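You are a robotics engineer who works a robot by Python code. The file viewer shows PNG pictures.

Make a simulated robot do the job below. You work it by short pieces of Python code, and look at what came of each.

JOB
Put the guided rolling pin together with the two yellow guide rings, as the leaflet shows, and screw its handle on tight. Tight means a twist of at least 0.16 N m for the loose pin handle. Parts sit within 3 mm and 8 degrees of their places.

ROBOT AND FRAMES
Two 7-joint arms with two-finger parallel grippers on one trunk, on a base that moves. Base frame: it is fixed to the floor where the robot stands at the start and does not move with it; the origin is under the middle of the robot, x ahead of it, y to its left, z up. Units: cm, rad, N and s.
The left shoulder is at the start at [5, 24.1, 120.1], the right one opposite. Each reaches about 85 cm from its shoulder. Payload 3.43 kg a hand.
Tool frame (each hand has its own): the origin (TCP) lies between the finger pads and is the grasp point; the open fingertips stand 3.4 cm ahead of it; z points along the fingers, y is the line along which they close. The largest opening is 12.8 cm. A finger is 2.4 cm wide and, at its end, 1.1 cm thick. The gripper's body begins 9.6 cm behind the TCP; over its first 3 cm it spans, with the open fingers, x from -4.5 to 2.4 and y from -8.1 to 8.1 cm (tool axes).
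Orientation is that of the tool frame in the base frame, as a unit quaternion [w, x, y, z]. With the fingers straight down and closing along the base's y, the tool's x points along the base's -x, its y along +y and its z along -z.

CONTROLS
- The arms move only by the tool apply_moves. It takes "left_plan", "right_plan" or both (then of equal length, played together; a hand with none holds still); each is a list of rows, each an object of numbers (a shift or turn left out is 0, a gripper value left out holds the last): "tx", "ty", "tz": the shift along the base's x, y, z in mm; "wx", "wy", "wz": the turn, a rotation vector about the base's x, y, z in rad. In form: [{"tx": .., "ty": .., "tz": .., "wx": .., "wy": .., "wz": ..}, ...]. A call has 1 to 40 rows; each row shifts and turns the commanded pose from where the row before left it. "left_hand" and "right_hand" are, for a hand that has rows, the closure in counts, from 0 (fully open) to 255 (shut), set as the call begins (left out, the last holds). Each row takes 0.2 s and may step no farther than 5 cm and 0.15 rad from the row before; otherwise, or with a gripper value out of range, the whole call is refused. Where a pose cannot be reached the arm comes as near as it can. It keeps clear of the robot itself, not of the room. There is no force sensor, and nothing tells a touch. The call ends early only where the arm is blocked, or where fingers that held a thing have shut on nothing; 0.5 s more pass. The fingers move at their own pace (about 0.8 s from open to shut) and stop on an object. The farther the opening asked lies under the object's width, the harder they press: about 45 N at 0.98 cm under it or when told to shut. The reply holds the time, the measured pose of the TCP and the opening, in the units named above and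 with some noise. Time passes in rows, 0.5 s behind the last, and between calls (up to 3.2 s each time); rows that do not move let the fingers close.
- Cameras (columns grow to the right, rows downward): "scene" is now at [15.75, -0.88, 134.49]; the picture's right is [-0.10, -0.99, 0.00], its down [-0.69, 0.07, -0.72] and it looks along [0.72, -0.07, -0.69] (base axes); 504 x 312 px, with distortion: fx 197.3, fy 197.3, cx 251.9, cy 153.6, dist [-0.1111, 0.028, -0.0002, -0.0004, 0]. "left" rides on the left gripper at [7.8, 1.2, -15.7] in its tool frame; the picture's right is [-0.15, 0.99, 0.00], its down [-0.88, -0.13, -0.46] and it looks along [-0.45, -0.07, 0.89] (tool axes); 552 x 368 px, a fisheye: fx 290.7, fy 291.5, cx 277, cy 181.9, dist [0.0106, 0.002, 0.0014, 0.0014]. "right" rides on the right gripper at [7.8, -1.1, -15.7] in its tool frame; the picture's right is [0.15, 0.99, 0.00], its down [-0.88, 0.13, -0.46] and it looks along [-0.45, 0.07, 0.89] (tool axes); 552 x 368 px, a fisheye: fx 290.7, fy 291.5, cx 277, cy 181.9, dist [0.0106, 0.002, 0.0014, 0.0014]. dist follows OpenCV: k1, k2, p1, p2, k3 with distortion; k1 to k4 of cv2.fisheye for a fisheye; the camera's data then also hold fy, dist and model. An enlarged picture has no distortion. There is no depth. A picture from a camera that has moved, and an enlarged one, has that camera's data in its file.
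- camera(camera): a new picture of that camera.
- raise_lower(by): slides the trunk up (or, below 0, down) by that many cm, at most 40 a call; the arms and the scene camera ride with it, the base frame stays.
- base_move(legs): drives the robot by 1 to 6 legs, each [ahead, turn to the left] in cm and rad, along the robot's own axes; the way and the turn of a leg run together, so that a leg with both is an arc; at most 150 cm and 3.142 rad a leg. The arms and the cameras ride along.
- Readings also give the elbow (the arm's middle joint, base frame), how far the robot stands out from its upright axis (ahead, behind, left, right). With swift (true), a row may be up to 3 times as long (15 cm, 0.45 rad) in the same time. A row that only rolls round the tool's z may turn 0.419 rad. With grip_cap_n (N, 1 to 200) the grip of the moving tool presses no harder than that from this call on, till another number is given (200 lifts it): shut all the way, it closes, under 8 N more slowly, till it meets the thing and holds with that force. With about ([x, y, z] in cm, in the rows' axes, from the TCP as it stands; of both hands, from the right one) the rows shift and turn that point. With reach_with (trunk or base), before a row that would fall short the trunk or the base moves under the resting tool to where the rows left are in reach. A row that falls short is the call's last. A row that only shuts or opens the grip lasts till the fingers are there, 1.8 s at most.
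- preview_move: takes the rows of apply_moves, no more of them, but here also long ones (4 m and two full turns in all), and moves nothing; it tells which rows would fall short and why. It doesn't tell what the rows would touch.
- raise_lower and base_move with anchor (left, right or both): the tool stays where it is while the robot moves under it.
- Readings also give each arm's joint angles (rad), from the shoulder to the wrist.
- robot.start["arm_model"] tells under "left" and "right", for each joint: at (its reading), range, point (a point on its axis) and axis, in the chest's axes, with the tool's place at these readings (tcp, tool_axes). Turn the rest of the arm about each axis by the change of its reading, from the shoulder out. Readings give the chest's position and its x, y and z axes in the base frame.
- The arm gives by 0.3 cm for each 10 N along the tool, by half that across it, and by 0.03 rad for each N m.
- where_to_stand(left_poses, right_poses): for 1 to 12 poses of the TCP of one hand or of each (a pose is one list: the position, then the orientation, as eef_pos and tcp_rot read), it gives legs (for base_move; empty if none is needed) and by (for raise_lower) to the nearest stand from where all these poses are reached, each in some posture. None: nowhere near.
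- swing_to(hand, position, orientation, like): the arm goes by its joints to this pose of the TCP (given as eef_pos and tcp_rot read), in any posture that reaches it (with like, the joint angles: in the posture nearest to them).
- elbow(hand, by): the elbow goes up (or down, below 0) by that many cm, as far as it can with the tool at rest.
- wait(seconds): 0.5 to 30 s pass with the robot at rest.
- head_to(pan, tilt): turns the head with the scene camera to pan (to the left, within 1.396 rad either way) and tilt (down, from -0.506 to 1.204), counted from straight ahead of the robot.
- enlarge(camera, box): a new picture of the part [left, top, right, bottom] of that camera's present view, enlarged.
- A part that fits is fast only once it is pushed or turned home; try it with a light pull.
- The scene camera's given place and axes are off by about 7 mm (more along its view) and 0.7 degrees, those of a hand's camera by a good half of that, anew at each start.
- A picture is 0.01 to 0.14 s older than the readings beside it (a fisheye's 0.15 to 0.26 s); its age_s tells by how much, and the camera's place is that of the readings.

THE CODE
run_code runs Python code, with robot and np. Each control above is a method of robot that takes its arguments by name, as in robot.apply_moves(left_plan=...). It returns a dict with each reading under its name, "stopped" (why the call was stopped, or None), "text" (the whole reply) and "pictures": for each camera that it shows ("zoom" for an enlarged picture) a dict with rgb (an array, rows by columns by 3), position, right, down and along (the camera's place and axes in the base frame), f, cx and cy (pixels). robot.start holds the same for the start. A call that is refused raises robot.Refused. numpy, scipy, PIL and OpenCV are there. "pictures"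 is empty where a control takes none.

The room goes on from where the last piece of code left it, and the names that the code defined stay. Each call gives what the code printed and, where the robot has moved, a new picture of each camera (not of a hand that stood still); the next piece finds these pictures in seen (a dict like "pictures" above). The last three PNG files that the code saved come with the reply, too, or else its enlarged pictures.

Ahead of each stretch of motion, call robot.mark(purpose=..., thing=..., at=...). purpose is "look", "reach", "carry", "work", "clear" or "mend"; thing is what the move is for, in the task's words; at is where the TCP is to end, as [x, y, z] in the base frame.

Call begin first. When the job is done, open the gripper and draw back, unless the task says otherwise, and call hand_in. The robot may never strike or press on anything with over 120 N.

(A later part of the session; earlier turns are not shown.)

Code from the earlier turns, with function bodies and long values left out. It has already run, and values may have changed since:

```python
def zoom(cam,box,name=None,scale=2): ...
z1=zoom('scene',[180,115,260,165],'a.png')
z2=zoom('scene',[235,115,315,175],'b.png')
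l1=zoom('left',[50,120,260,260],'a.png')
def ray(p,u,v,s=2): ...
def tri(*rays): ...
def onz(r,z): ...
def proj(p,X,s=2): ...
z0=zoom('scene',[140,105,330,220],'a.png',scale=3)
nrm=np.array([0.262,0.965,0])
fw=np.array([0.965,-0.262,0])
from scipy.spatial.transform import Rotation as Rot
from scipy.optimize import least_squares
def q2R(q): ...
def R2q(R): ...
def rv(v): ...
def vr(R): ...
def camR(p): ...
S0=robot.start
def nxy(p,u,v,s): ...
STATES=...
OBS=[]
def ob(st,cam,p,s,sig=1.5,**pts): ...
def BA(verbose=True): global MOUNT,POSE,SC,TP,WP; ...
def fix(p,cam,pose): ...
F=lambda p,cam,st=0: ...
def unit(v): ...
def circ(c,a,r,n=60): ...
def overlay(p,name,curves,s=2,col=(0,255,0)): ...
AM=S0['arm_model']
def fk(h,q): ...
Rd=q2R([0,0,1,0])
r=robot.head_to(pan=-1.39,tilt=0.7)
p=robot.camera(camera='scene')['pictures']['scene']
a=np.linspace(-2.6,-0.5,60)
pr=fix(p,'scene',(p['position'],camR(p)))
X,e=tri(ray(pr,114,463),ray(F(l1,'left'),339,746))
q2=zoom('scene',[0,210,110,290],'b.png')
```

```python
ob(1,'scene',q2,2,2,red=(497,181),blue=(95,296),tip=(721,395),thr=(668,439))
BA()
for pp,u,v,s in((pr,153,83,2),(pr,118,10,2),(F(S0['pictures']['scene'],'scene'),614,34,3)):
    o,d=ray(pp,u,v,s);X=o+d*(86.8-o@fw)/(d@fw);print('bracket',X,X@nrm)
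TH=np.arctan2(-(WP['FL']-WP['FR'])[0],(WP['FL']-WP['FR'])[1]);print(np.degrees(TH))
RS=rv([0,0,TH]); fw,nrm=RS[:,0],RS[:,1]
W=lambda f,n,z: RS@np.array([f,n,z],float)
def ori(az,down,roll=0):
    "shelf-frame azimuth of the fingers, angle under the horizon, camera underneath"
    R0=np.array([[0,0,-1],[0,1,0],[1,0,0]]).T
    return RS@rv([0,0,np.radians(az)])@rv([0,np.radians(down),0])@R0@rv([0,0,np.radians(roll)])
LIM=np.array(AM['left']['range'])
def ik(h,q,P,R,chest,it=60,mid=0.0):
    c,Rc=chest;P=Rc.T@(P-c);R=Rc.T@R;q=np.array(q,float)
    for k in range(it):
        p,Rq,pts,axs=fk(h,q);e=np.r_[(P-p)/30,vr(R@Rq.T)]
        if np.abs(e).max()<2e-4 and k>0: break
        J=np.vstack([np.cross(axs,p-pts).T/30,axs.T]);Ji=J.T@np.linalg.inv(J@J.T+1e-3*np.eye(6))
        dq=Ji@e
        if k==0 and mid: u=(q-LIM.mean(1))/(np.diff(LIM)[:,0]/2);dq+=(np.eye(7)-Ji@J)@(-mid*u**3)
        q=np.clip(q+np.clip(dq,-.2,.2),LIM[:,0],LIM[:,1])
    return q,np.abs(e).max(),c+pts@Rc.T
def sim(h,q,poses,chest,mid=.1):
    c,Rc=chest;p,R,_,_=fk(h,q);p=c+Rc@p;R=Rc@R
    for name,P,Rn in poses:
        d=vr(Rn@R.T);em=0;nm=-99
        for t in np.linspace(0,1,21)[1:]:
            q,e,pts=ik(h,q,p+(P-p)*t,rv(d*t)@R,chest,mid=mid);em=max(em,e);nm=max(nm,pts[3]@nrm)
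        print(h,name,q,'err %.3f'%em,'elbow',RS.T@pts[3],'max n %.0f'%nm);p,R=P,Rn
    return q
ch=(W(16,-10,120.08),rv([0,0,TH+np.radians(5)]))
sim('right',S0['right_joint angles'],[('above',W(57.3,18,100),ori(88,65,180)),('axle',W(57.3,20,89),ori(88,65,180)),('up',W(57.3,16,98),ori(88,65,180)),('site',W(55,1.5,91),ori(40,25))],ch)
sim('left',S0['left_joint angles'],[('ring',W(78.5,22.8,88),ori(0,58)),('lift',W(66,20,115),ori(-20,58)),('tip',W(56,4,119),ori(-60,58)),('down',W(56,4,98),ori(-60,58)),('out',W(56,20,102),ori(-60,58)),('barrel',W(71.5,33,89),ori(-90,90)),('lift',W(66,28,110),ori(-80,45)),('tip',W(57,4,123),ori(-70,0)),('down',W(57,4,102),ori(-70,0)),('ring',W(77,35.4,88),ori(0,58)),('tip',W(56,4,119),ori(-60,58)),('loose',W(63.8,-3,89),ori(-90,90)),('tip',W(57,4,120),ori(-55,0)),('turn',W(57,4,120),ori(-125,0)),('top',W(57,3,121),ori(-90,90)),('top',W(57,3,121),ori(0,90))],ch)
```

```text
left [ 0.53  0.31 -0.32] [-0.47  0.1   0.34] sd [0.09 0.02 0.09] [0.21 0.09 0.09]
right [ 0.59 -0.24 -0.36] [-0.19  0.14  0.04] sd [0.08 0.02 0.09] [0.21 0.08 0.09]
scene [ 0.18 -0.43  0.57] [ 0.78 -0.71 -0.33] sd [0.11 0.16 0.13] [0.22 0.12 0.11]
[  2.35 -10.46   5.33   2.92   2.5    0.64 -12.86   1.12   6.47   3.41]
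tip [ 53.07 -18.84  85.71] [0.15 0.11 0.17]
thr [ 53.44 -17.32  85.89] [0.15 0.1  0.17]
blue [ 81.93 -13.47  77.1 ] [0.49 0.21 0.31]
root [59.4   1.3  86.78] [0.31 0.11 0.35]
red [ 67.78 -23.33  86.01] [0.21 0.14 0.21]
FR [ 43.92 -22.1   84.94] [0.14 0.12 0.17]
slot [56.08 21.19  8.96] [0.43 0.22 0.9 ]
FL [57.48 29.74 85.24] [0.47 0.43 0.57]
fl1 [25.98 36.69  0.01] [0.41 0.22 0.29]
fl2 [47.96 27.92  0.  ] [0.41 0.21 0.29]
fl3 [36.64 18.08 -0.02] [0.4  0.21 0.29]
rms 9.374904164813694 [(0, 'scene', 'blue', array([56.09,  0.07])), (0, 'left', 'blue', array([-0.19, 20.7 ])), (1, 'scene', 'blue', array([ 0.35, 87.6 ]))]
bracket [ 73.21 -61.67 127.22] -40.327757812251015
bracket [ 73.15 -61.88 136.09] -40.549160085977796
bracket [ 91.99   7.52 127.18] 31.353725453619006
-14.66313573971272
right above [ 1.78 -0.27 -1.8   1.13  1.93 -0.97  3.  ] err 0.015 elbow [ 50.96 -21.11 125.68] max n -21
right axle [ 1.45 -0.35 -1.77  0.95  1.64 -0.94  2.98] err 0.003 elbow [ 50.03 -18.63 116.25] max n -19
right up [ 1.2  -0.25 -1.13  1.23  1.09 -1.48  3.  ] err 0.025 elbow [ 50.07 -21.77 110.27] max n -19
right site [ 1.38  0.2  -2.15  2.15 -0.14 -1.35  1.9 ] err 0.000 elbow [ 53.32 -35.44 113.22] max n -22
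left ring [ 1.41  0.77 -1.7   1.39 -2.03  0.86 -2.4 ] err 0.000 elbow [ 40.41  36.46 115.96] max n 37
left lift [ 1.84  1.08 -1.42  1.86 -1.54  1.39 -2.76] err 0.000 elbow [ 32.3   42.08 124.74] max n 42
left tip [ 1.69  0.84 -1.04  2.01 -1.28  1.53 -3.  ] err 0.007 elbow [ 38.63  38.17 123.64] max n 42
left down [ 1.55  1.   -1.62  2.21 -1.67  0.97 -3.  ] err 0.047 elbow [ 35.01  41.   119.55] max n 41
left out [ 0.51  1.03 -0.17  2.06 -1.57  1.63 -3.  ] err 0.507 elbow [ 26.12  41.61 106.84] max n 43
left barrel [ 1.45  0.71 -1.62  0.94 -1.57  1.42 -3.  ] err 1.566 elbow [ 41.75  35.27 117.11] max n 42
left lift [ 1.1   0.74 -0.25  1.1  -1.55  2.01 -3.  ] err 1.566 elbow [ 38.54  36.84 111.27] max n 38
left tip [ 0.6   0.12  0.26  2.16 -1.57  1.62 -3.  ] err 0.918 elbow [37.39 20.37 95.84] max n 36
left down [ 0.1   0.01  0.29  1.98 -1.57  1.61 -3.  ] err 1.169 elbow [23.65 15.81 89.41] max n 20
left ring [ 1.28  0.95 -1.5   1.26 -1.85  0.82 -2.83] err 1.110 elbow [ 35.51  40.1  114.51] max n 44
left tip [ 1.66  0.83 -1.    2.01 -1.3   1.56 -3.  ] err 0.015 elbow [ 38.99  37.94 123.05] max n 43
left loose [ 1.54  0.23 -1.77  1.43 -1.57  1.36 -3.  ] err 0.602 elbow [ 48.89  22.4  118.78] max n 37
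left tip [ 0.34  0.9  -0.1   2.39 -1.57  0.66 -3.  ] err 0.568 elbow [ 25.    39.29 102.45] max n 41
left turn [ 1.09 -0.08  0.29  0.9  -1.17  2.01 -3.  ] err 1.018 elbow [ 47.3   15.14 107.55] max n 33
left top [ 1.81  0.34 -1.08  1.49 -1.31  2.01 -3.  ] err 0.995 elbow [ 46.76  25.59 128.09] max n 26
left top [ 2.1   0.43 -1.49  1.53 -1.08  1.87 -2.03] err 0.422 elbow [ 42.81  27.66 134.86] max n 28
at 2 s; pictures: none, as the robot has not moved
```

```python
OBS[:]=[o for o in OBS if not(o[0]==1 and o[2]=='blue')]
BA()
TH=np.arctan2(-(WP['FL']-WP['FR'])[0],(WP['FL']-WP['FR'])[1]);print(np.degrees(TH))
RS=rv([0,0,TH]); fw,nrm=RS[:,0],RS[:,1]
def sols(h,P,R,chest,sws=(20,45,70,95,120)):
    c,Rc=chest;P=Rc.T@(P-c);R=Rc.T@R;sg=1 if h=='left' else -1
    sh=np.array([5,24.11*sg,0]);wr=P-23.6*R[:,2];d=np.linalg.norm(wr-sh);u=(wr-sh)/d
    a=(31.06**2-32.06**2+d*d)/(2*d)
    if abs(a)>31.06: return d,[]
    rr=np.sqrt(31.06**2-a*a);e1=unit(np.array([0,0,-1.])+u*u[2]);e2=np.cross(u,e1)*sg;out=[]
    for sw in sws:
        el=sh+a*u+rr*(np.cos(np.radians(sw))*e1+np.sin(np.radians(sw))*e2)
        def f(x): pts=fk(h,np.r_[x,0,0,0])[2];return np.r_[pts[3]-el,pts[5]-wr]
        x=least_squares(f,[.3+sw/70,.5,-sw/65,1.5]).x
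        _,R0,_,ax=fk(h,np.r_[x,0,0,0]);B=np.stack([np.cross(ax[5],ax[4]),ax[5],ax[4]],1)
        e=Rot.from_matrix(B.T@R@R0.T@B).as_euler('ZYZ');s7=np.sign(ax[4]@ax[6])
        w=lambda t:(t+np.pi)%(2*np.pi)-np.pi
        out.append((sw,np.r_[x,e[0],e[1],e[2]*s7],np.r_[x,w(e[0]+np.pi),-e[1],w(e[2]*s7+np.pi)],RS.T@(c+Rc@el)))
    return d,out
def show(h,name,P,R,chest,**k):
    d,o=sols(h,P,R,chest,**k);print(h,name,'d=%.1f'%d)
    for sw,a,b,el in o: print('   ',sw,a,b[4:],el.round())
ch=(W(16,-10,120.08),rv([0,0,TH+np.radians(5)]))
for n,P,R in [('axle cam+n',W(57.3,20,89),ori(88,65,180)),('axle cam+n 10',W(57.3,21,89),ori(88,80,180)),('site',W(55,1.5,91),ori(40,25)),('site',W(55,1.5,91),ori(75,25)),('site',W(55,1.5,91),ori(10,25))]: show('right',n,P,R,ch)
for n,P,R in [('ring',W(78.5,22.8,88),ori(0,58)),('tip',W(56,4,119),ori(-60,58)),('down',W(56,4,98),ori(-60,58)),('barrel',W(71.5,33,89),ori(-90,90)),('tip',W(57,4,123),ori(-70,0)),('down',W(57,4,102),ori(-70,0)),('loose',W(63.8,-3,89),ori(-90,90)),('turn',W(57,4,120),ori(-125,0)),('top',W(57,3,121),ori(-90,90))]: show('left',n,P,R,ch)
```

```text
left [ 0.49  0.31 -0.34] [-0.35  0.08  0.33] sd [0.08 0.02 0.09] [0.21 0.09 0.09]
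right [ 0.56 -0.23 -0.37] [-0.08  0.15  0.06] sd [0.08 0.02 0.09] [0.2  0.08 0.09]
scene [ 0.22 -0.46  0.57] [ 0.69 -0.69 -0.27] sd [0.11 0.16 0.13] [0.21 0.12 0.1 ]
[  2.33 -10.46   5.33   2.92   2.47   0.65 -12.87   1.12   6.47   3.41]
tip [ 53.04 -18.86  85.68] [0.15 0.1  0.17]
thr [ 53.41 -17.34  85.86] [0.15 0.1  0.17]
blue [72.05 -6.89 86.02] [0.27 0.14 0.28]
root [59.43  1.32 86.66] [0.31 0.11 0.35]
red [ 67.76 -23.39  85.94] [0.21 0.14 0.21]
FR [ 43.86 -22.11  84.94] [0.13 0.12 0.17]
slot [55.86 21.19  9.  ] [0.42 0.22 0.89]
FL [57.53 29.85 85.08] [0.47 0.43 0.57]
fl1 [25.73 36.7   0.02] [0.41 0.22 0.29]
fl2 [47.72 27.93  0.01] [0.4  0.21 0.29]
fl3 [36.42 18.1  -0.  ] [0.39 0.21 0.29]
rms 0.39517964917468135 []
-14.744664891947437
right axle cam+n d=56.1
    20 [ 0.82 -0.47 -0.84  1.04 -2.6   1.49 -0.42] [ 0.55 -1.49  2.72] [ 42. -17. 102.]
    45 [ 1.01 -0.35 -1.14  1.04 -2.24  1.34 -0.26] [ 0.9  -1.34  2.88] [ 47. -20. 105.]
    70 [ 1.23 -0.29 -1.45  1.04 -1.89  1.16 -0.16] [ 1.25 -1.16  2.99] [ 50. -21. 110.]
    95 [ 1.46 -0.3  -1.77  1.04 -1.53  0.94 -0.12] [ 1.61 -0.94  3.02] [ 51. -21. 117.]
    120 [ 1.67 -0.38 -2.08  1.04 -1.1   0.74 -0.19] [ 2.04 -0.74  2.95] [ 50. -19. 122.]
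right axle cam+n 10 d=61.4
    20 [ 1.04 -0.72 -0.74  0.55 -2.71  1.55 -0.46] [ 0.43 -1.55  2.68] [ 41. -11. 109.]
    45 [ 1.17 -0.64 -1.08  0.55 -2.3   1.48 -0.37] [ 0.84 -1.48  2.78] [ 44. -12. 111.]
    70 [ 1.31 -0.61 -1.42  0.55 -1.89  1.37 -0.31] [ 1.25 -1.37  2.84] [ 45. -13. 114.]
    95 [ 1.45 -0.61 -1.76  0.55 -1.47  1.26 -0.29] [ 1.67 -1.26  2.85] [ 46. -13. 117.]
    120 [ 1.59 -0.65 -2.1   0.55 -1.04  1.14 -0.33] [ 2.11 -1.14  2.81] [ 45. -12. 120.]
right site d=32.6
    20 [ 0.16  0.29 -1.06  2.17  2.82  1.01 -2.51] [-0.32 -1.01  0.63] [ 29. -41.  91.]
    45 [ 0.55  0.42 -1.4   2.17  2.83  1.14 -2.09] [-0.31 -1.14  1.05] [ 39. -44.  96.]
    70 [ 0.97  0.41 -1.78  2.17  2.89  1.24 -1.69] [-0.25 -1.24  1.45] [ 48. -43. 104.]
    95 [ 1.35  0.26 -2.11  2.17  2.98  1.32 -1.3 ] [-0.16 -1.32  1.84] [ 53. -38. 113.]
    120 [ 1.66  0.02 -2.36  2.17  3.1   1.36 -0.91] [-0.04 -1.36  2.23] [ 54. -31. 122.]
right site d=35.6
    20 [ 0.13  0.27 -0.62  2.05 -2.28  0.97  2.6 ] [ 0.86 -0.97 -0.54] [ 28. -41.  90.]
    45 [ 0.41  0.53 -0.96  2.05 -2.28  0.68  2.93] [ 0.86 -0.68 -0.21] [ 36. -48.  95.]
    70 [ 0.83  0.67 -1.43  2.05 -2.5   0.42 -2.83] [ 0.64 -0.42  0.31] [ 43. -50. 103.]
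    95 [ 1.3   0.63 -1.94  2.05  3.02  0.31 -1.79] [-0.12 -0.31  1.35] [ 49. -49. 113.]
    120 [ 1.66  0.42 -2.36  2.05  2.41  0.48 -0.89] [-0.73 -0.48  2.25] [ 53. -43. 122.]
right site d=38.3
    20 [ 0.3   0.02 -1.34  1.94  2.37  1.57 -2.02] [-0.77 -1.57  1.13] [ 33. -32.  91.]
    45 [ 0.66  0.06 -1.6   1.94  2.66  1.79 -1.72] [-0.49 -1.79  1.42] [ 42. -33.  96.]
    70 [ 1.02 -0.   -1.86  1.94  3.    1.9  -1.37] [-0.14 -1.9   1.77] [ 49. -30. 104.]
    95 [ 1.35 -0.14 -2.09  1.94 -2.91  1.88 -0.99] [ 0.23 -1.88  2.15] [ 52. -26. 113.]
    120 [ 1.65 -0.35 -2.26  1.94 -2.58  1.74 -0.65] [ 0.56 -1.74  2.49] [ 51. -20. 122.]
left ring d=49.3
    20 [ 0.62  0.28 -0.19  1.44 -2.81  1.44 -3.07] [ 0.33 -1.44  0.07] [36. 24. 96.]
    45 [ 0.73  0.54 -0.57  1.44 -2.53  1.31 -2.81] [ 0.61 -1.31  0.33] [ 36.  32. 101.]
    70 [ 0.99  0.74 -1.06  1.44 -2.28  1.12 -2.59] [ 0.86 -1.12  0.55] [ 37.  36. 108.]
    95 [ 1.39  0.8  -1.67  1.44 -2.05  0.88 -2.4 ] [ 1.09 -0.88  0.74] [ 39.  38. 116.]
    120 [ 1.75  0.69 -2.24  1.44 -1.83  0.61 -2.25] [ 1.31 -0.61  0.9 ] [ 41.  36. 124.]
left tip d=36.2
    20 [ 1.14  0.23 -0.22  2.03 -1.78  2.3  -2.99] [ 1.36 -2.3   0.15] [ 46.  24. 108.]
    45 [ 1.29  0.57 -0.51  2.03 -1.53  1.93 -2.95] [ 1.61 -1.93  0.19] [ 43.  33. 114.]
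    70 [ 1.61  0.85 -0.96  2.03 -1.3   1.57 -3.01] [ 1.84 -1.57  0.13] [ 38.  39. 122.]
    95 [ 2.19  0.95 -1.65  2.03 -1.05  1.23  3.13] [ 2.1  -1.23 -0.01] [ 32.  40. 131.]
    120 [ 2.72  0.8  -2.3   2.03 -0.69  0.94  2.86] [ 2.46 -0.94 -0.28] [ 27.  37. 140.]
left down d=30.9
    20 [ 0.43  0.28 -0.23  2.23 -2.23  2.    2.82] [ 0.91 -2.   -0.32] [31. 24. 93.]
    45 [ 0.58  0.65 -0.49  2.23 -1.98  1.66  3.03] [ 1.16 -1.66 -0.11] [ 32.  34. 100.]
    70 [ 0.96  0.95 -0.96  2.23 -1.8   1.29 -3.13] [ 1.34 -1.29  0.01] [ 32.  40. 110.]
    95 [ 1.67  1.04 -1.75  2.23 -1.63  0.91 -3.07] [ 1.51 -0.91  0.07] [ 33.  42. 122.]
    120 [ 2.25  0.84 -2.42  2.23 -1.41  0.52 -3.1 ] [ 1.73 -0.52  0.04] [ 34.  38. 133.]
left barrel d=56.3
    20 [ 0.91  0.37 -0.15  1.02 -2.77  1.92  1.41] [ 0.37 -1.92 -1.73] [ 41.  28. 103.]
    45 [ 0.99  0.57 -0.57  1.02 -2.34  1.8   1.59] [ 0.8  -1.8  -1.55] [ 40.  33. 106.]
    70 [ 1.19  0.71 -1.07  1.02 -1.94  1.62  1.71] [ 1.2  -1.62 -1.43] [ 40.  36. 112.]
    95 [ 1.47  0.76 -1.64  1.02 -1.56  1.41  1.75] [ 1.58 -1.41 -1.39] [ 40.  37. 118.]
    120 [ 1.74  0.69 -2.2   1.02 -1.17  1.2   1.7 ] [ 1.98 -1.2  -1.44] [ 41.  36. 123.]
left tip d=32.4
    20 [ 0.5   0.46  0.1   2.18 -1.38  1.27  2.72] [ 1.76 -1.27 -0.43] [32. 29. 96.]
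    45 [ 0.5   0.84 -0.11  2.18 -1.11  0.91  2.58] [ 2.03 -0.91 -0.56] [ 28.  38. 102.]
    70 [ 0.73  1.21 -0.51  2.18 -0.64  0.61  2.22] [ 2.5  -0.61 -0.92] [ 25.  44. 112.]
    95 [ 2.14  1.35 -2.09  2.18  0.18  0.51  1.5 ] [-2.96 -0.51 -1.64] [ 23.  45. 124.]
    120 [ 2.77  1.03 -2.89  2.18  0.87  0.72  0.92] [-2.27 -0.72 -2.23] [ 23.  41. 135.]
left down d=37.0
    20 [ 0.    0.3   0.1   2.   -1.37  1.3   2.03] [ 1.78 -1.3  -1.11] [19. 24. 90.]
    45 [ 0.01  0.67 -0.14  2.   -1.07  0.96  1.89] [ 2.08 -0.96 -1.25] [18. 34. 96.]
    70 [ 0.18  1.02 -0.51  2.   -0.59  0.68  1.55] [ 2.55 -0.68 -1.59] [ 20.  41. 104.]
    95 [ 0.9   1.24 -1.41  2.    0.14  0.6   0.95] [-3.01 -0.6  -2.2 ] [ 25.  44. 113.]
    120 [ 1.8   1.1  -2.48  2.    0.79  0.76  0.42] [-2.35 -0.76 -2.72] [ 31.  43. 123.]
left loose d=48.8
    20 [ 0.74 -0.08 -0.61  1.47 -2.74  2.1   2.21] [ 0.4  -2.1  -0.93] [41. 13. 98.]
    45 [ 0.94  0.13 -0.94  1.47 -2.3   1.93  2.47] [ 0.84 -1.93 -0.67] [ 44.  20. 102.]
    70 [ 1.21  0.26 -1.32  1.47 -1.93  1.68  2.63] [ 1.21 -1.68 -0.51] [ 47.  24. 110.]
    95 [ 1.51  0.27 -1.72  1.47 -1.61  1.4   2.69] [ 1.53 -1.4  -0.46] [ 48.  24. 118.]
    120 [ 1.79  0.17 -2.11  1.47 -1.27  1.11  2.65] [ 1.87 -1.11 -0.49] [ 48.  22. 126.]
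left turn d=52.4
    20 [ 0.95  0.27 -0.24  1.27 -0.83  2.01  2.23] [ 2.31 -2.01 -0.91] [ 43.  25. 104.]
    45 [ 1.07  0.51 -0.63  1.27 -0.55  1.84  2.02] [ 2.59 -1.84 -1.12] [ 42.  31. 108.]
    70 [ 1.31  0.67 -1.12  1.27 -0.25  1.74  1.78] [ 2.89 -1.74 -1.36] [ 41.  35. 114.]
    95 [ 1.64  0.71 -1.69  1.27  0.06  1.72  1.52] [-3.08 -1.72 -1.62] [ 41.  36. 122.]
    120 [ 1.94  0.62 -2.23  1.27  0.37  1.77  1.26] [-2.77 -1.77 -1.88] [ 42.  34. 129.]
left top d=46.8
    20 [ 1.37 -0.13 -0.33  1.57 -2.16  2.78  2.63] [ 0.98 -2.78 -0.52] [ 49.  13. 115.]
    45 [ 1.52  0.14 -0.64  1.57 -1.66  2.49  2.84] [ 1.48 -2.49 -0.3 ] [ 49.  21. 119.]
    70 [ 1.75  0.35 -1.01  1.57 -1.37  2.19  2.81] [ 1.77 -2.19 -0.33] [ 47.  27. 126.]
    95 [ 2.06  0.46 -1.45  1.57 -1.11  1.89  2.7 ] [ 2.03 -1.89 -0.44] [ 43.  29. 134.]
    120 [ 2.4   0.43 -1.9   1.57 -0.83  1.64  2.52] [ 2.31 -1.64 -0.62] [ 37.  28. 141.]
at 2 s; pictures: none, as the robot has not moved
```

```python
robot.mark(purpose='look',thing='wall shelf above the board',at=list(S0['right_eef_pos']))
r=robot.head_to(pan=-0.1,tilt=0.2)
p=robot.camera(camera='scene')['pictures']['scene']
pu=fix(p,'scene',(p['position'],camR(p)))
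overlay(pu,'a.png',[],s=3)
```

```text
at 4 s; pictures: scene, a.png
```

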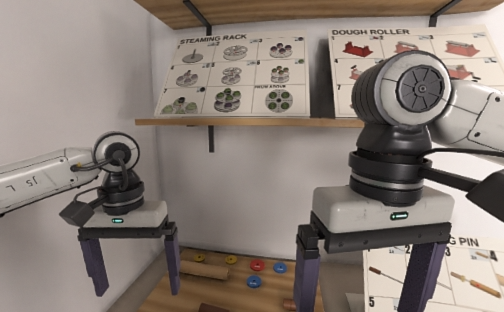

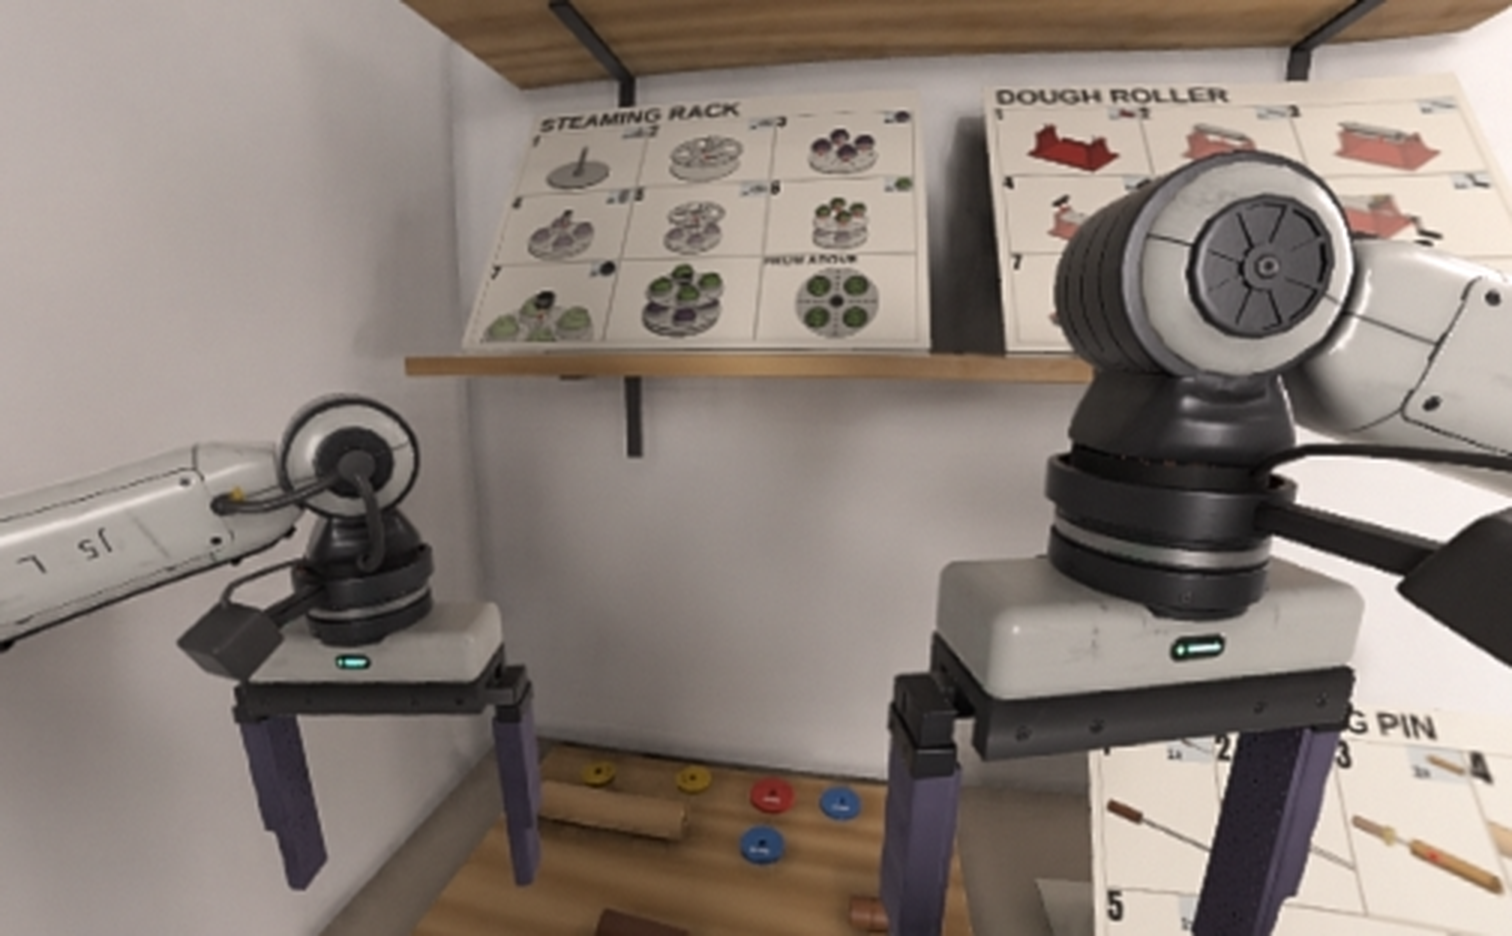

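```python
def onp(r,ax,val): o,d=r; return RS.T@(o+d*(val-o@ax)/(d@ax))
a=F(z0,'scene');print(RS.T@onz(ray(a,375,135,3),84),RS.T@onz(ray(a,1500,240,3),84))
for FWALL in (86.8,88.5):
    c=onp(ray(pu,522,88,3),fw,FWALL);print('upper back left',c)
    print('lower front left',onp(ray(pu,405,358,3),nrm,c[1]),onp(ray(pu,407,375,3),nrm,c[1]))
    b=onp(ray(pu,635,457,3),fw,FWALL);print('bracket',b,onp(ray(pu,568,379,3),nrm,b[1]),onp(ray(pu,558,5,3),nrm,b[1]))
    print('corner',onp(ray(pu,468,400,3),fw,FWALL))
u1=zoom('scene',[125,100,235,170],'a.png')
u2=zoom('scene',[175,240,295,312],'b.png')
u3=zoom('scene',[50,120,200,305],'c.png',3)
```

```text
[86.52 47.25 84.  ] [ 86.76 -18.01  84.  ]
upper back left [ 86.8   44.21 172.3 ]
lower front left [ 64.43  44.21 139.87] [ 64.5   44.21 138.3 ]
bracket [ 86.8   30.64 127.01] [ 70.13  30.64 137.61] [ 70.28  30.64 171.67]
corner [ 86.8   54.14 133.97]
upper back left [ 88.5   45.21 173.09]
lower front left [ 65.58  45.21 139.85] [ 65.66  45.21 138.25]
bracket [ 88.5   31.31 126.69] [ 71.43  31.31 137.54] [ 71.58  31.31 172.44]
corner [ 88.5   55.39 133.81]
at 4 s; pictures: a.png, b.png, c.png
```

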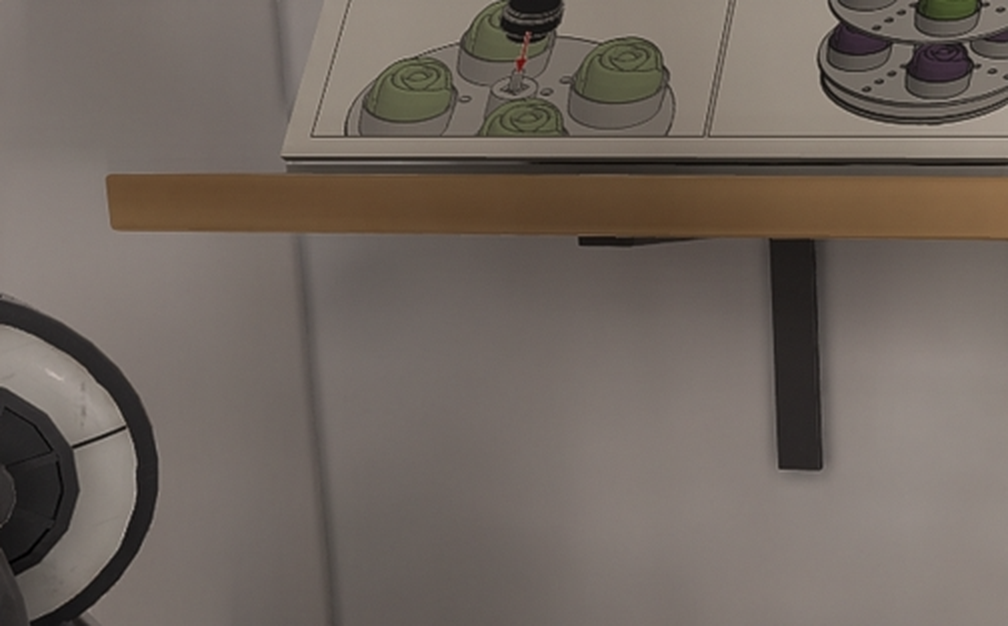

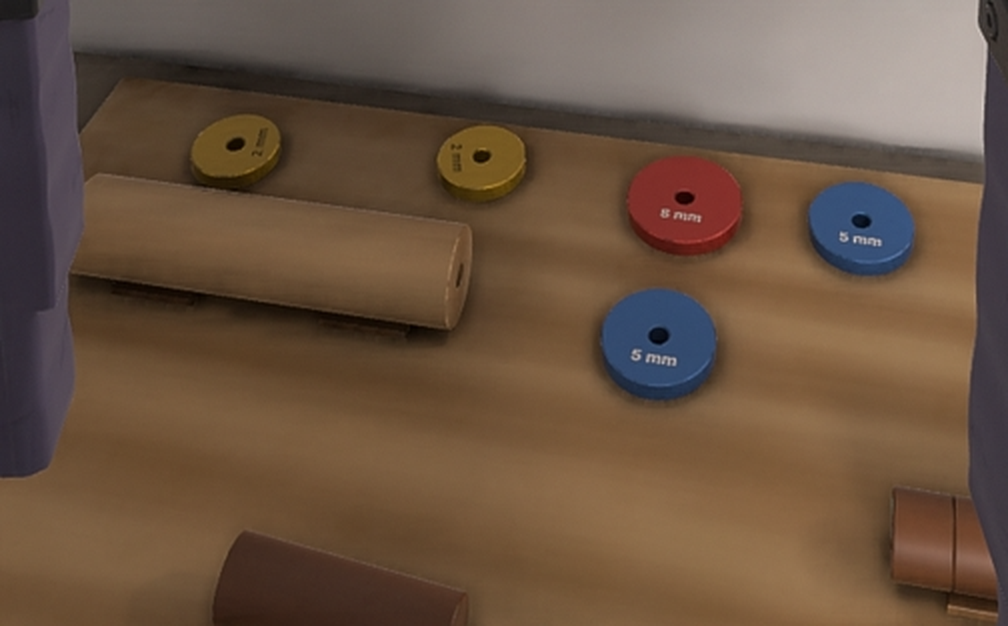

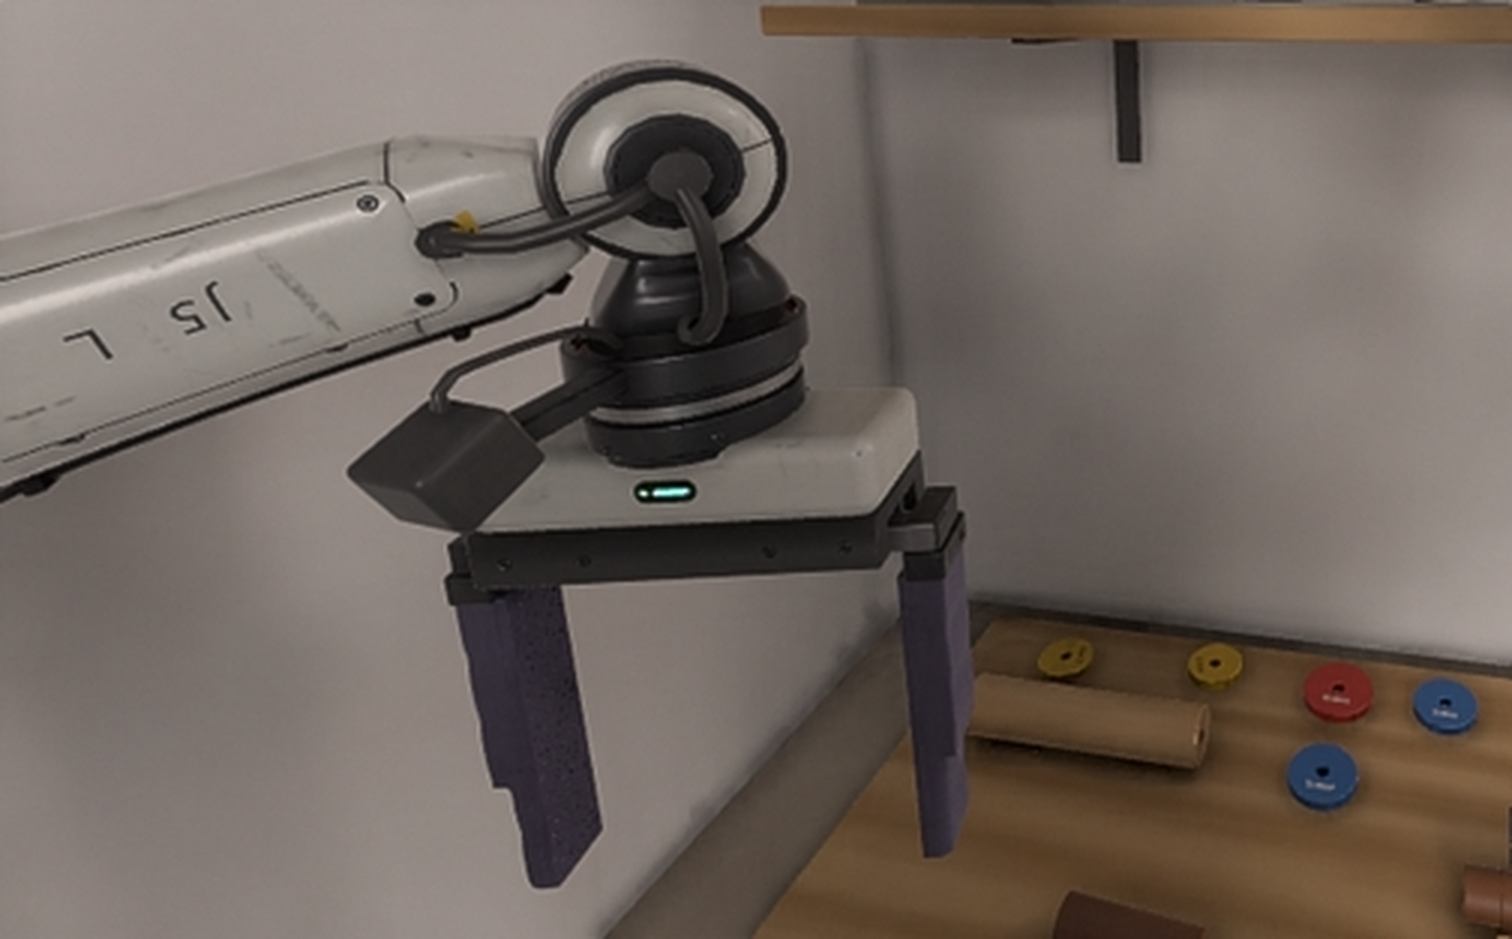

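```python
STATES[2]=dict(left=STATES[0]['left'],right=STATES[0]['right'],scene=(p['position'],camR(p)))
ob(2,'scene',u2,2,2,y1=(235,144),y2=(481,155),red2=(684,197),blue2=(861,220),blue=(658,335))
ob(2,'scene',u3,3,2,L_S4=(504,565),L_S3=(584,561),L_S2=(770,552),L_S1=(846,548),L_LED=(643,493))
ob(0,'scene',z1,2,2,y1=(304,167),y2=(675,180),red2=(979,228))
ob(0,'scene',z2,2,2,blue2=(542,211))
ob(1,'scene',q2,2,2,blue2=(95,296))
def leafd(X):
    f,n,z=RS.T@X;a=np.array([53.4,84]);b=np.array([69.3,110]);t=np.clip((np.array([f,z])-a)@(b-a)/((b-a)@(b-a)),0,1)
    return np.hypot(np.linalg.norm(np.array([f,z])-a-t*(b-a)),max(0,n+18.5,-62-n))
for legs in ([[0,-1.15],[20.4,.68],[0,.39]],[[0,-1.25],[20.6,.88],[0,.29]],[[0,-1.35],[21,1.08],[0,.19]]):
    x=np.zeros(3);th=0;m=99
    for d,t in legs:
        for i in range(50):
            th+=t/100;x+=d/50*np.array([np.cos(th),np.sin(th),0]);th+=t/100
            for P in([49.7,25,103.2],[49.7,9.9,103.2],[35,-8.2,110.5],[35,-23.2,110.5]): m=min(m,leafd(x+rv([0,0,th])@P))
    print(legs,RS.T@x,th,m)
```

```text
[[0, -1.15], [20.4, 0.68], [0, 0.39]] [ 17.03 -10.5    0.  ] -0.07999999999999846 2.198309159372878
[[0, -1.25], [20.6, 0.88], [0, 0.29]] [ 16.97 -10.47   0.  ] -0.07999999999999735 3.3585241239066232
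[[0, -1.35], [21, 1.08], [0, 0.19]] [ 17.02 -10.5    0.  ] -0.08000000000000118 4.054453143991232
at 4 s; pictures: none, as the robot has not moved
```

```python
from scipy.interpolate import PchipInterpolator
CMD={};LAST=None;LOG=[]
def note(r):
    global LAST
    LAST=r;LOG.append(({k:v for k,v in r.items() if k not in('pictures','text')},{h:(CMD[h][0].copy(),CMD[h][1].copy()) for h in CMD}));return r
def meas(h,r=None): r=r or LAST;return np.array(r[h+'_eef_pos']),q2R(r[h+'_tcp_rot'])
def chest(r=None): r=r or LAST;u,s,vt=np.linalg.svd(np.array(r['chest axes']).T);return np.array(r['chest position']),u@vt
def fkw(h,r=None):
    r=r or LAST;c,Rc=chest(r);p,R,_,_=fk(h,r[h+'_joint angles']);return c+Rc@p,Rc@R
def sync():
    for h in('left','right'): CMD[h]=meas(h)
def curve(h,wps,v,w):
    P=[CMD[h][0]]+[np.array(a,float) for a,b in wps];R=[CMD[h][1]]
    for a,b in wps: R.append(R[-1] if b is None else b)
    s=[0]
    for i in range(1,len(P)): s.append(s[-1]+max(np.linalg.norm(P[i]-P[i-1])/v,np.linalg.norm(vr(R[i]@R[i-1].T))/w,1e-3))
    Q=[Rot.from_matrix(x).as_quat() for x in R]
    for i in range(1,len(Q)):
        if Q[i]@Q[i-1]<0: Q[i]=-Q[i]
    fp=PchipInterpolator(s,np.array(P)@RS);fq=PchipInterpolator(s,np.array(Q))
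    return s[-1],lambda t:(RS@fp(t*s[-1]),Rot.from_quat(fq(t*s[-1])).as_matrix())
def ease(n):
    k=min(3,max(1,n//2));v=np.array([min(1,(i+.7)/k,(n-i-.4)/k) for i in range(n)]);return np.cumsum(v)/v.sum()
def torows(h,poses):
    p,R=CMD[h];rows=[]
    for P,Rn in poses:
        d=(P-p)*10;w=vr(Rn@R.T);rows.append(dict(zip(('tx','ty','tz','wx','wy','wz'),map(float,np.r_[d,w]))));p,R=P,Rn
    return rows
def okrows(rows): return all(np.linalg.norm([r['tx'],r['ty'],r['tz']])<49.5 and np.linalg.norm([r['wx'],r['wy'],r['wz']])<.149 for r in rows)
def plan(left=None,right=None,v=3.2,w=.115,n=None):
    C={h:curve(h,x,v,w) for h,x in(('left',left),('right',right)) if x}
    n=n or int(np.ceil(max(c[0] for c in C.values())+1.5))
    while True:
        PS={h:[c[1](t) for t in ease(n)] for h,c in C.items()}
        if all(okrows(torows(h,PS[h])) for h in PS): return PS
        n+=1
def check(PS,every=4):
    print(robot.preview_move(**{h+'_plan':torows(h,PS[h]) for h in PS})['text'])
    for h in PS:
        q=LAST[h+'_joint angles']
        for i,(P,R) in enumerate(PS[h]):
            q,e,pts=ik(h,q,P,R,chest())
            if i%every==every-1 or i==len(PS[h])-1: print(h[0],i,q,'e%.3f'%e,'tcp',(RS.T@P).round(1),'el',(RS.T@pts[3]).round(),'wr',(RS.T@pts[5]).round(),'cam',(RS.T@(P+R@MOUNT[h][0])).round())
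def cnt(wd): return int(round(255*(1-wd/12.8)))
def status(hs=('left','right')):
    r=LAST;print('t',r['time_s'],'stopped',r['stopped'],'chest',r['chest position'])
    for h in hs:
        p,R=meas(h);print(h,'fnz',RS.T@p,'err',RS.T@(p-CMD[h][0]),'fk err',RS.T@(fkw(h)[0]-CMD[h][0]),'deg',np.degrees(RS.T@vr(R@CMD[h][1].T)),'grip',r[h+'_grip_width'],'q',np.array(r[h+'_joint angles']),'el',(RS.T@r[h+'_elbow']).round(1))
def go(PS,**k):
    r=robot.apply_moves(**{h+'_plan':torows(h,PS[h]) for h in PS},**k)
    for h in PS: CMD[h]=PS[h][-1]
    note(r);status(tuple(PS))
    if r['stopped']: print(r['text'])
    return r
def hold(h,n=1): return {h:[CMD[h]]*n}
def mark(purpose,thing,P): robot.mark(purpose=purpose,thing=thing,at=[float(round(x,1)) for x in P])
mark('reach','axle of the rolling pin (step up to the board)',np.array([13.8,-14.5,0])+rv([0,0,-.08])@[33.8,-15.7,119])
r=note(robot.base_move(legs=[[0,-0.81]]));sync();print(r['text']);status()
```

```text
time_s: 6.3
left_eef_pos: [46.2, -22.74, 111.59]
left_tcp_rot: [0.0, 0.39, 0.921, 0.0]
left_grip_width: 12.8
left_joint angles: [1.841, 0.607, -1.48, 1.543, -1.349, 1.819, -2.168]
left_elbow: [50.22, 6.26, 127.14]
right_eef_pos: [12.2, -35.32, 118.94]
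right_tcp_rot: [0.0, 0.392, 0.92, 0.001]
right_grip_width: 12.8
right_joint angles: [2.087, 0.719, -1.396, 1.95, 2.147, -1.874, 1.36]
right_elbow: [-12.5, -48.72, 132.89]
trunk travel left (down, up): [-37.3, 2.8]
robot x, y, heading: [-0.38, 0.38, -0.802]
stands out: [53.2, 28.0, 46.7, 49.3]
chest position: [0.05, -0.13, 120.08]
chest axes: [[0.6951, -0.7189, 0.0], [0.7189, 0.6951, -0.0002], [0.0002, 0.0001, 1.0]]
head pan, tilt: [-0.101, 0.201]
t 6.3 stopped None chest [0.05, -0.13, 120.08]
left fnz [ 50.47 -10.23 111.59] err [0. 0. 0.] fk err [ 0.03 -0.21 -0.06] deg [0. 0. 0.] grip 12.8 q [ 1.84  0.61 -1.48  1.54 -1.35  1.82 -2.17] el [ 47.   18.8 127.1]
right fnz [ 20.79 -31.05 118.94] err [0. 0. 0.] fk err [ 0.12 -0.06  0.05] deg [0. 0. 0.] grip 12.8 q [ 2.09  0.72 -1.4   1.95  2.15 -1.87  1.36] el [  0.3 -50.3 132.9]
at 6 s; pictures: scene, right, left
```

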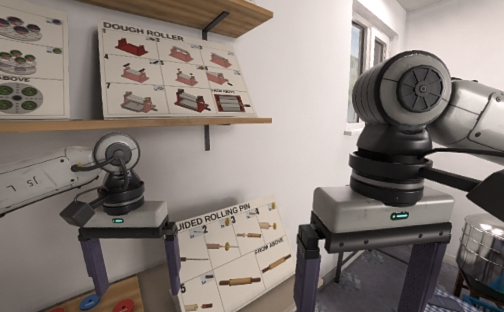

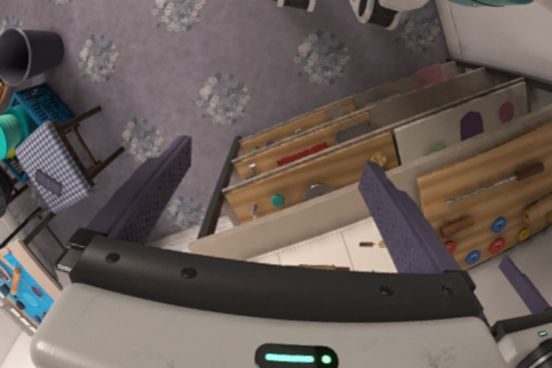

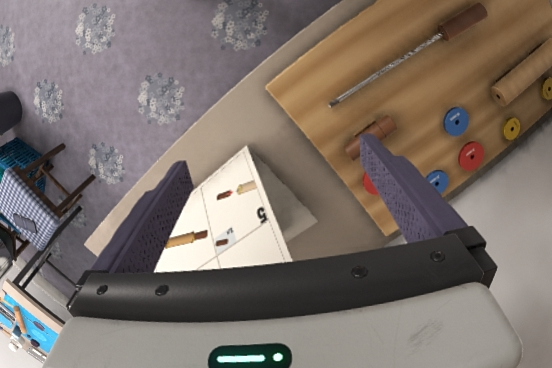

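```python
def newstate():
    k=max(STATES)+1;p=robot.camera(camera='scene')['pictures']['scene']
    S={'scene':(p['position'],camR(p))}
    for h in('left','right'):
        a,Ra=meas(h);b,Rb=fkw(h);S[h]=((a+b)/2,rv(vr(Rb@Ra.T)/2)@Ra)
    STATES[k]=S;POSE[k]=S;return k
st=newstate();print(st)
for h in('left','right'):
    p=seen[h];a,Ra=meas(h);print(h,Ra.T@(p['position']-a))
v1=zoom('left',[380,0,552,200],'a.png');v2=zoom('right',[410,140,552,282],'b.png');v3=zoom('left',[255,50,405,200],'c.png')
```

```text
3
left [  7.77   1.16 -15.76]
right [  7.82  -0.98 -15.71]
at 6 s; pictures: a.png, b.png, c.png
```

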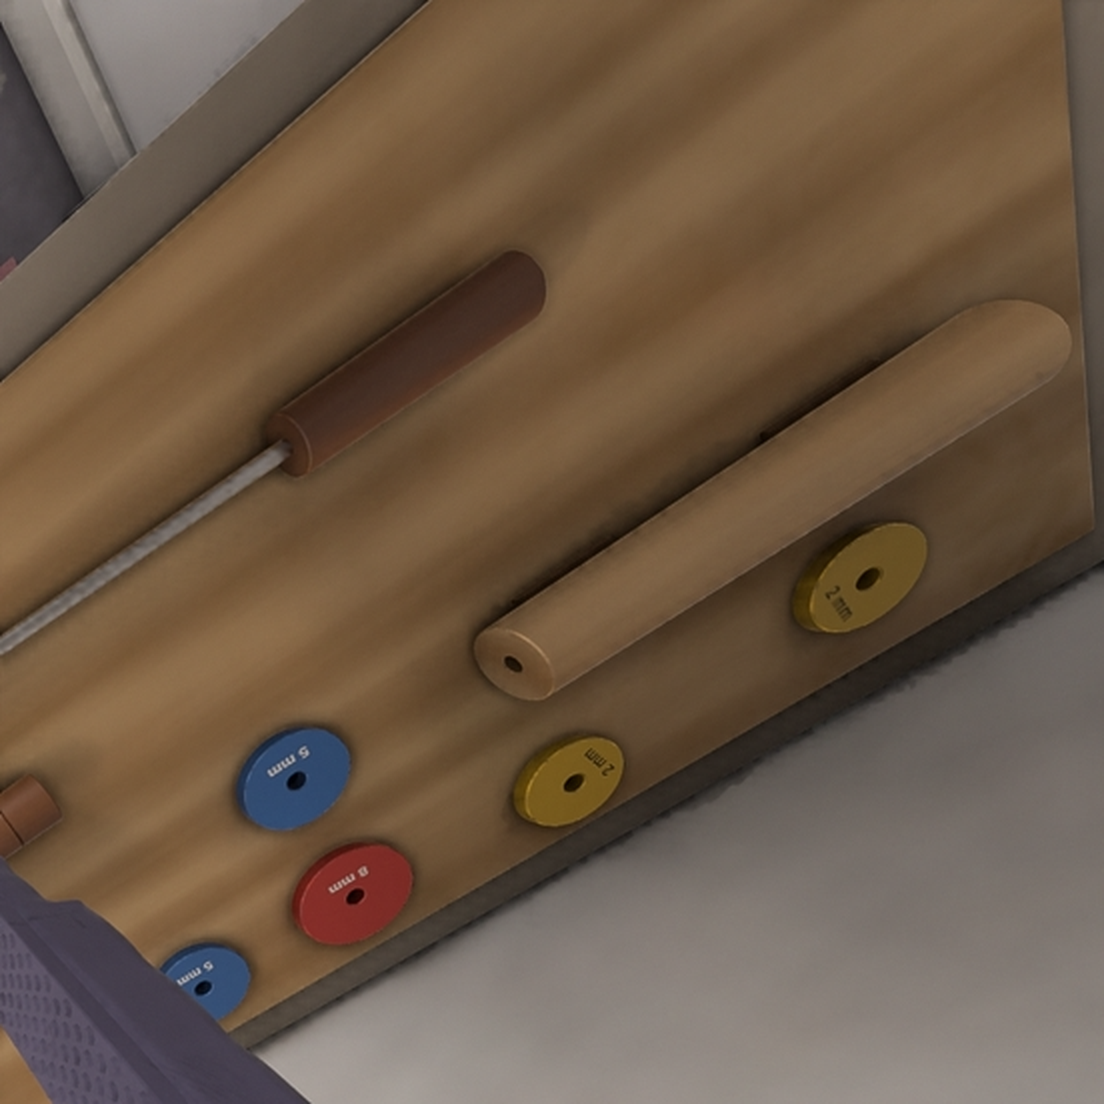

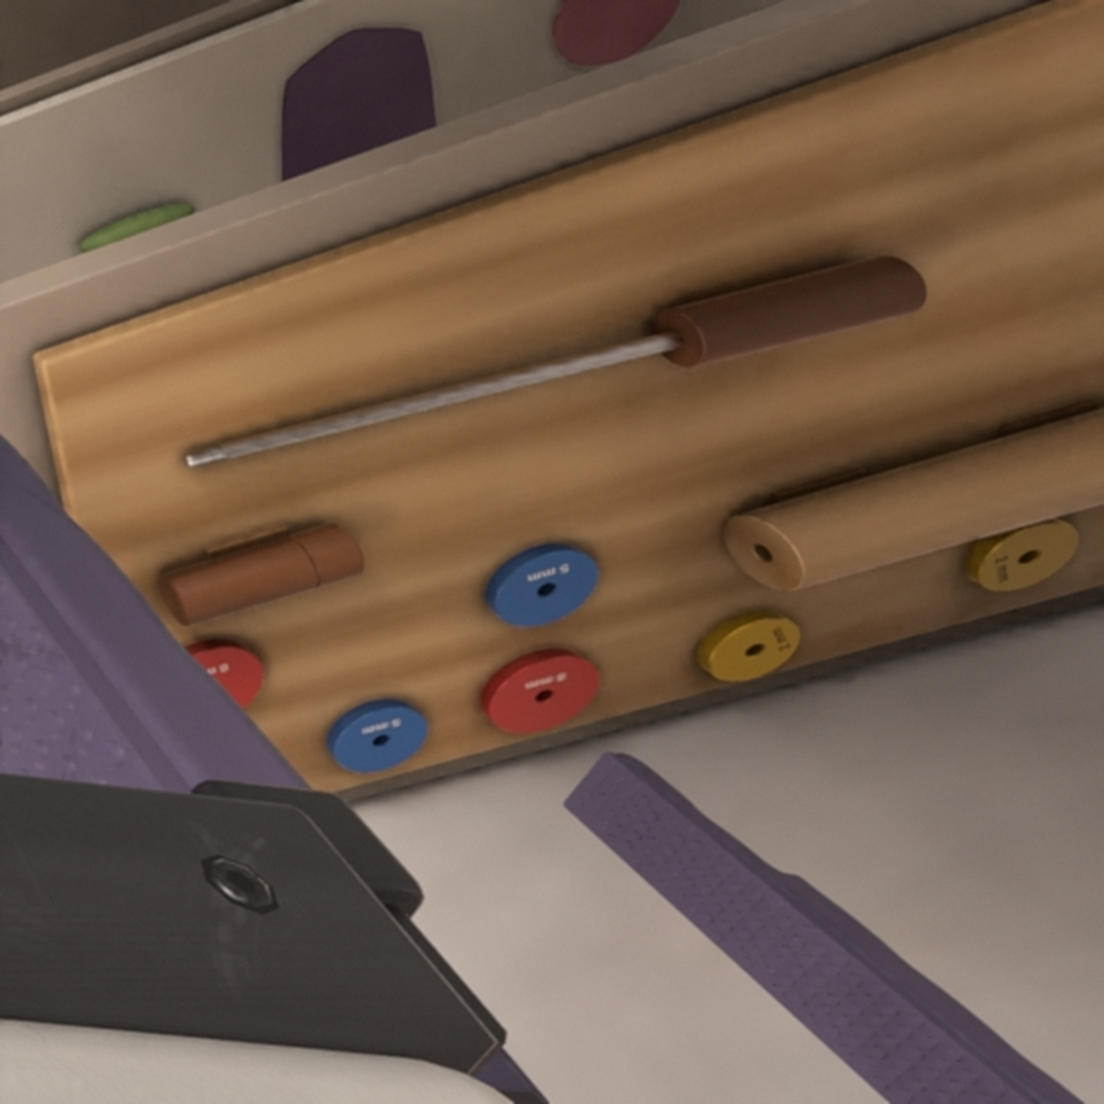

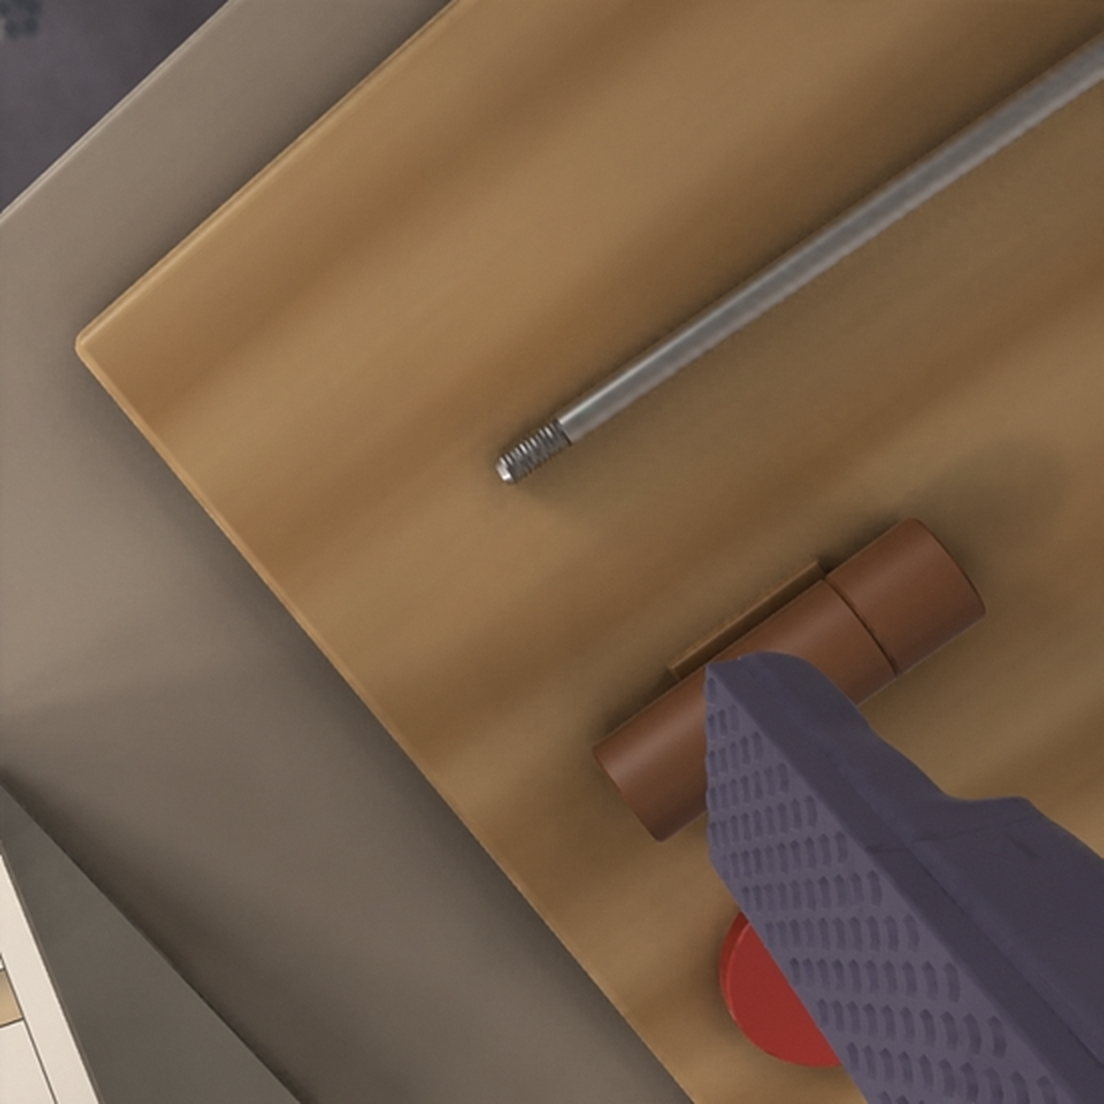

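```python
ob(3,'left',v1,2,1.5,y1=(868,579),y2=(573,782),red2=(355,896),blue2=(203,987),blue=(295,781),bh=(513,664),root=(287,446))
ob(3,'right',v2,2,1.5,y1=(1029,556),y2=(754,649),red2=(544,695),blue2=(381,740),blue=(546,589),bh=(764,552),root=(675,339),tip=(189,461),FR=(37,357))
ob(3,'left',v3,2,2,tip=(503,472),thr=(565,431),FR=(82,346))
ob(0,'scene',z1,2,2,bh=(652,317))
BA()
c,Rc=chest()
P=c*[1,1,0]+Rc@[37,17,108];R=rv([0,0,.7])@CMD['left'][1]
PS=plan(left=[(P,R)]);check(PS)
mark('reach','first yellow guide ring (hand drawn in to pass under the wall shelf)',P)
go(PS,left_hand=cnt(7.2))
```

```text
left [ 0.51  0.31 -0.37] [-0.36  0.1   0.32] sd [0.06 0.02 0.08] [0.14 0.08 0.07]
right [ 0.57 -0.25 -0.4 ] [-0.1   0.2   0.01] sd [0.06 0.02 0.08] [0.14 0.07 0.08]
scene [ 0.19 -0.49  0.56] [ 0.67 -0.73 -0.29] sd [0.09 0.11 0.11] [0.14 0.1  0.08]
[  2.33 -10.48   5.34   2.93   2.48   0.64 -12.89   1.12   6.48   3.41]
tip [ 53.09 -18.81  85.7 ] [0.11 0.07 0.14]
thr [ 53.55 -17.33  85.77] [0.11 0.07 0.15]
blue [72.16 -6.87 85.92] [0.17 0.08 0.16]
root [59.55  1.37 86.6 ] [0.16 0.08 0.18]
red [ 67.88 -23.34  85.9 ] [0.17 0.1  0.17]
FR [ 43.99 -22.16  84.71] [0.1  0.07 0.14]
slot [55.97 21.31  8.77] [0.32 0.21 0.86]
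FL [57.54 29.88 85.11] [0.44 0.41 0.55]
fl1 [25.79 36.8   0.  ] [0.28 0.21 0.29]
fl2 [47.79 28.04 -0.01] [0.27 0.2  0.29]
fl3 [36.47 18.18 -0.03] [0.27 0.2  0.29]
y1 [85.28 13.55 85.99] [0.31 0.14 0.22]
y2 [83.4   1.03 85.98] [0.29 0.1  0.22]
red2 [79.84 -8.88 85.96] [0.26 0.08 0.21]
blue2 [ 77.63 -17.12  86.02] [0.26 0.09 0.21]
bh [74.61  1.8  87.29] [0.23 0.09 0.2 ]
rms 0.4344417723394709 []
every row is in reach
l 3 [ 1.85  0.72 -1.49  1.83 -1.3   1.77 -1.64] e0.000 tcp [ 45.4  -7.4 109.8] el [ 47.  22. 127.] wr [ 45.  -7. 133.] cam [ 38.  -4. 126.]
l 7 [ 1.86  0.8  -1.51  2.06 -1.26  1.71 -1.15] e0.000 tcp [ 40.5  -4.7 108. ] el [ 46.  24. 127.] wr [ 41.  -5. 132.] cam [ 32.  -5. 124.]
t 8.2 stopped None chest [0.02, -0.13, 120.13]
left fnz [ 40.49  -4.81 108.17] err [-0.06 -0.08  0.17] fk err [-0.05 -0.24 -0.  ] deg [ 0.07 -0.34 -0.28] grip 7.2 q [ 1.86  0.79 -1.51  2.06 -1.27  1.71 -1.15] el [ 46.5  24.3 127. ]
at 8 s; pictures: scene, left
```

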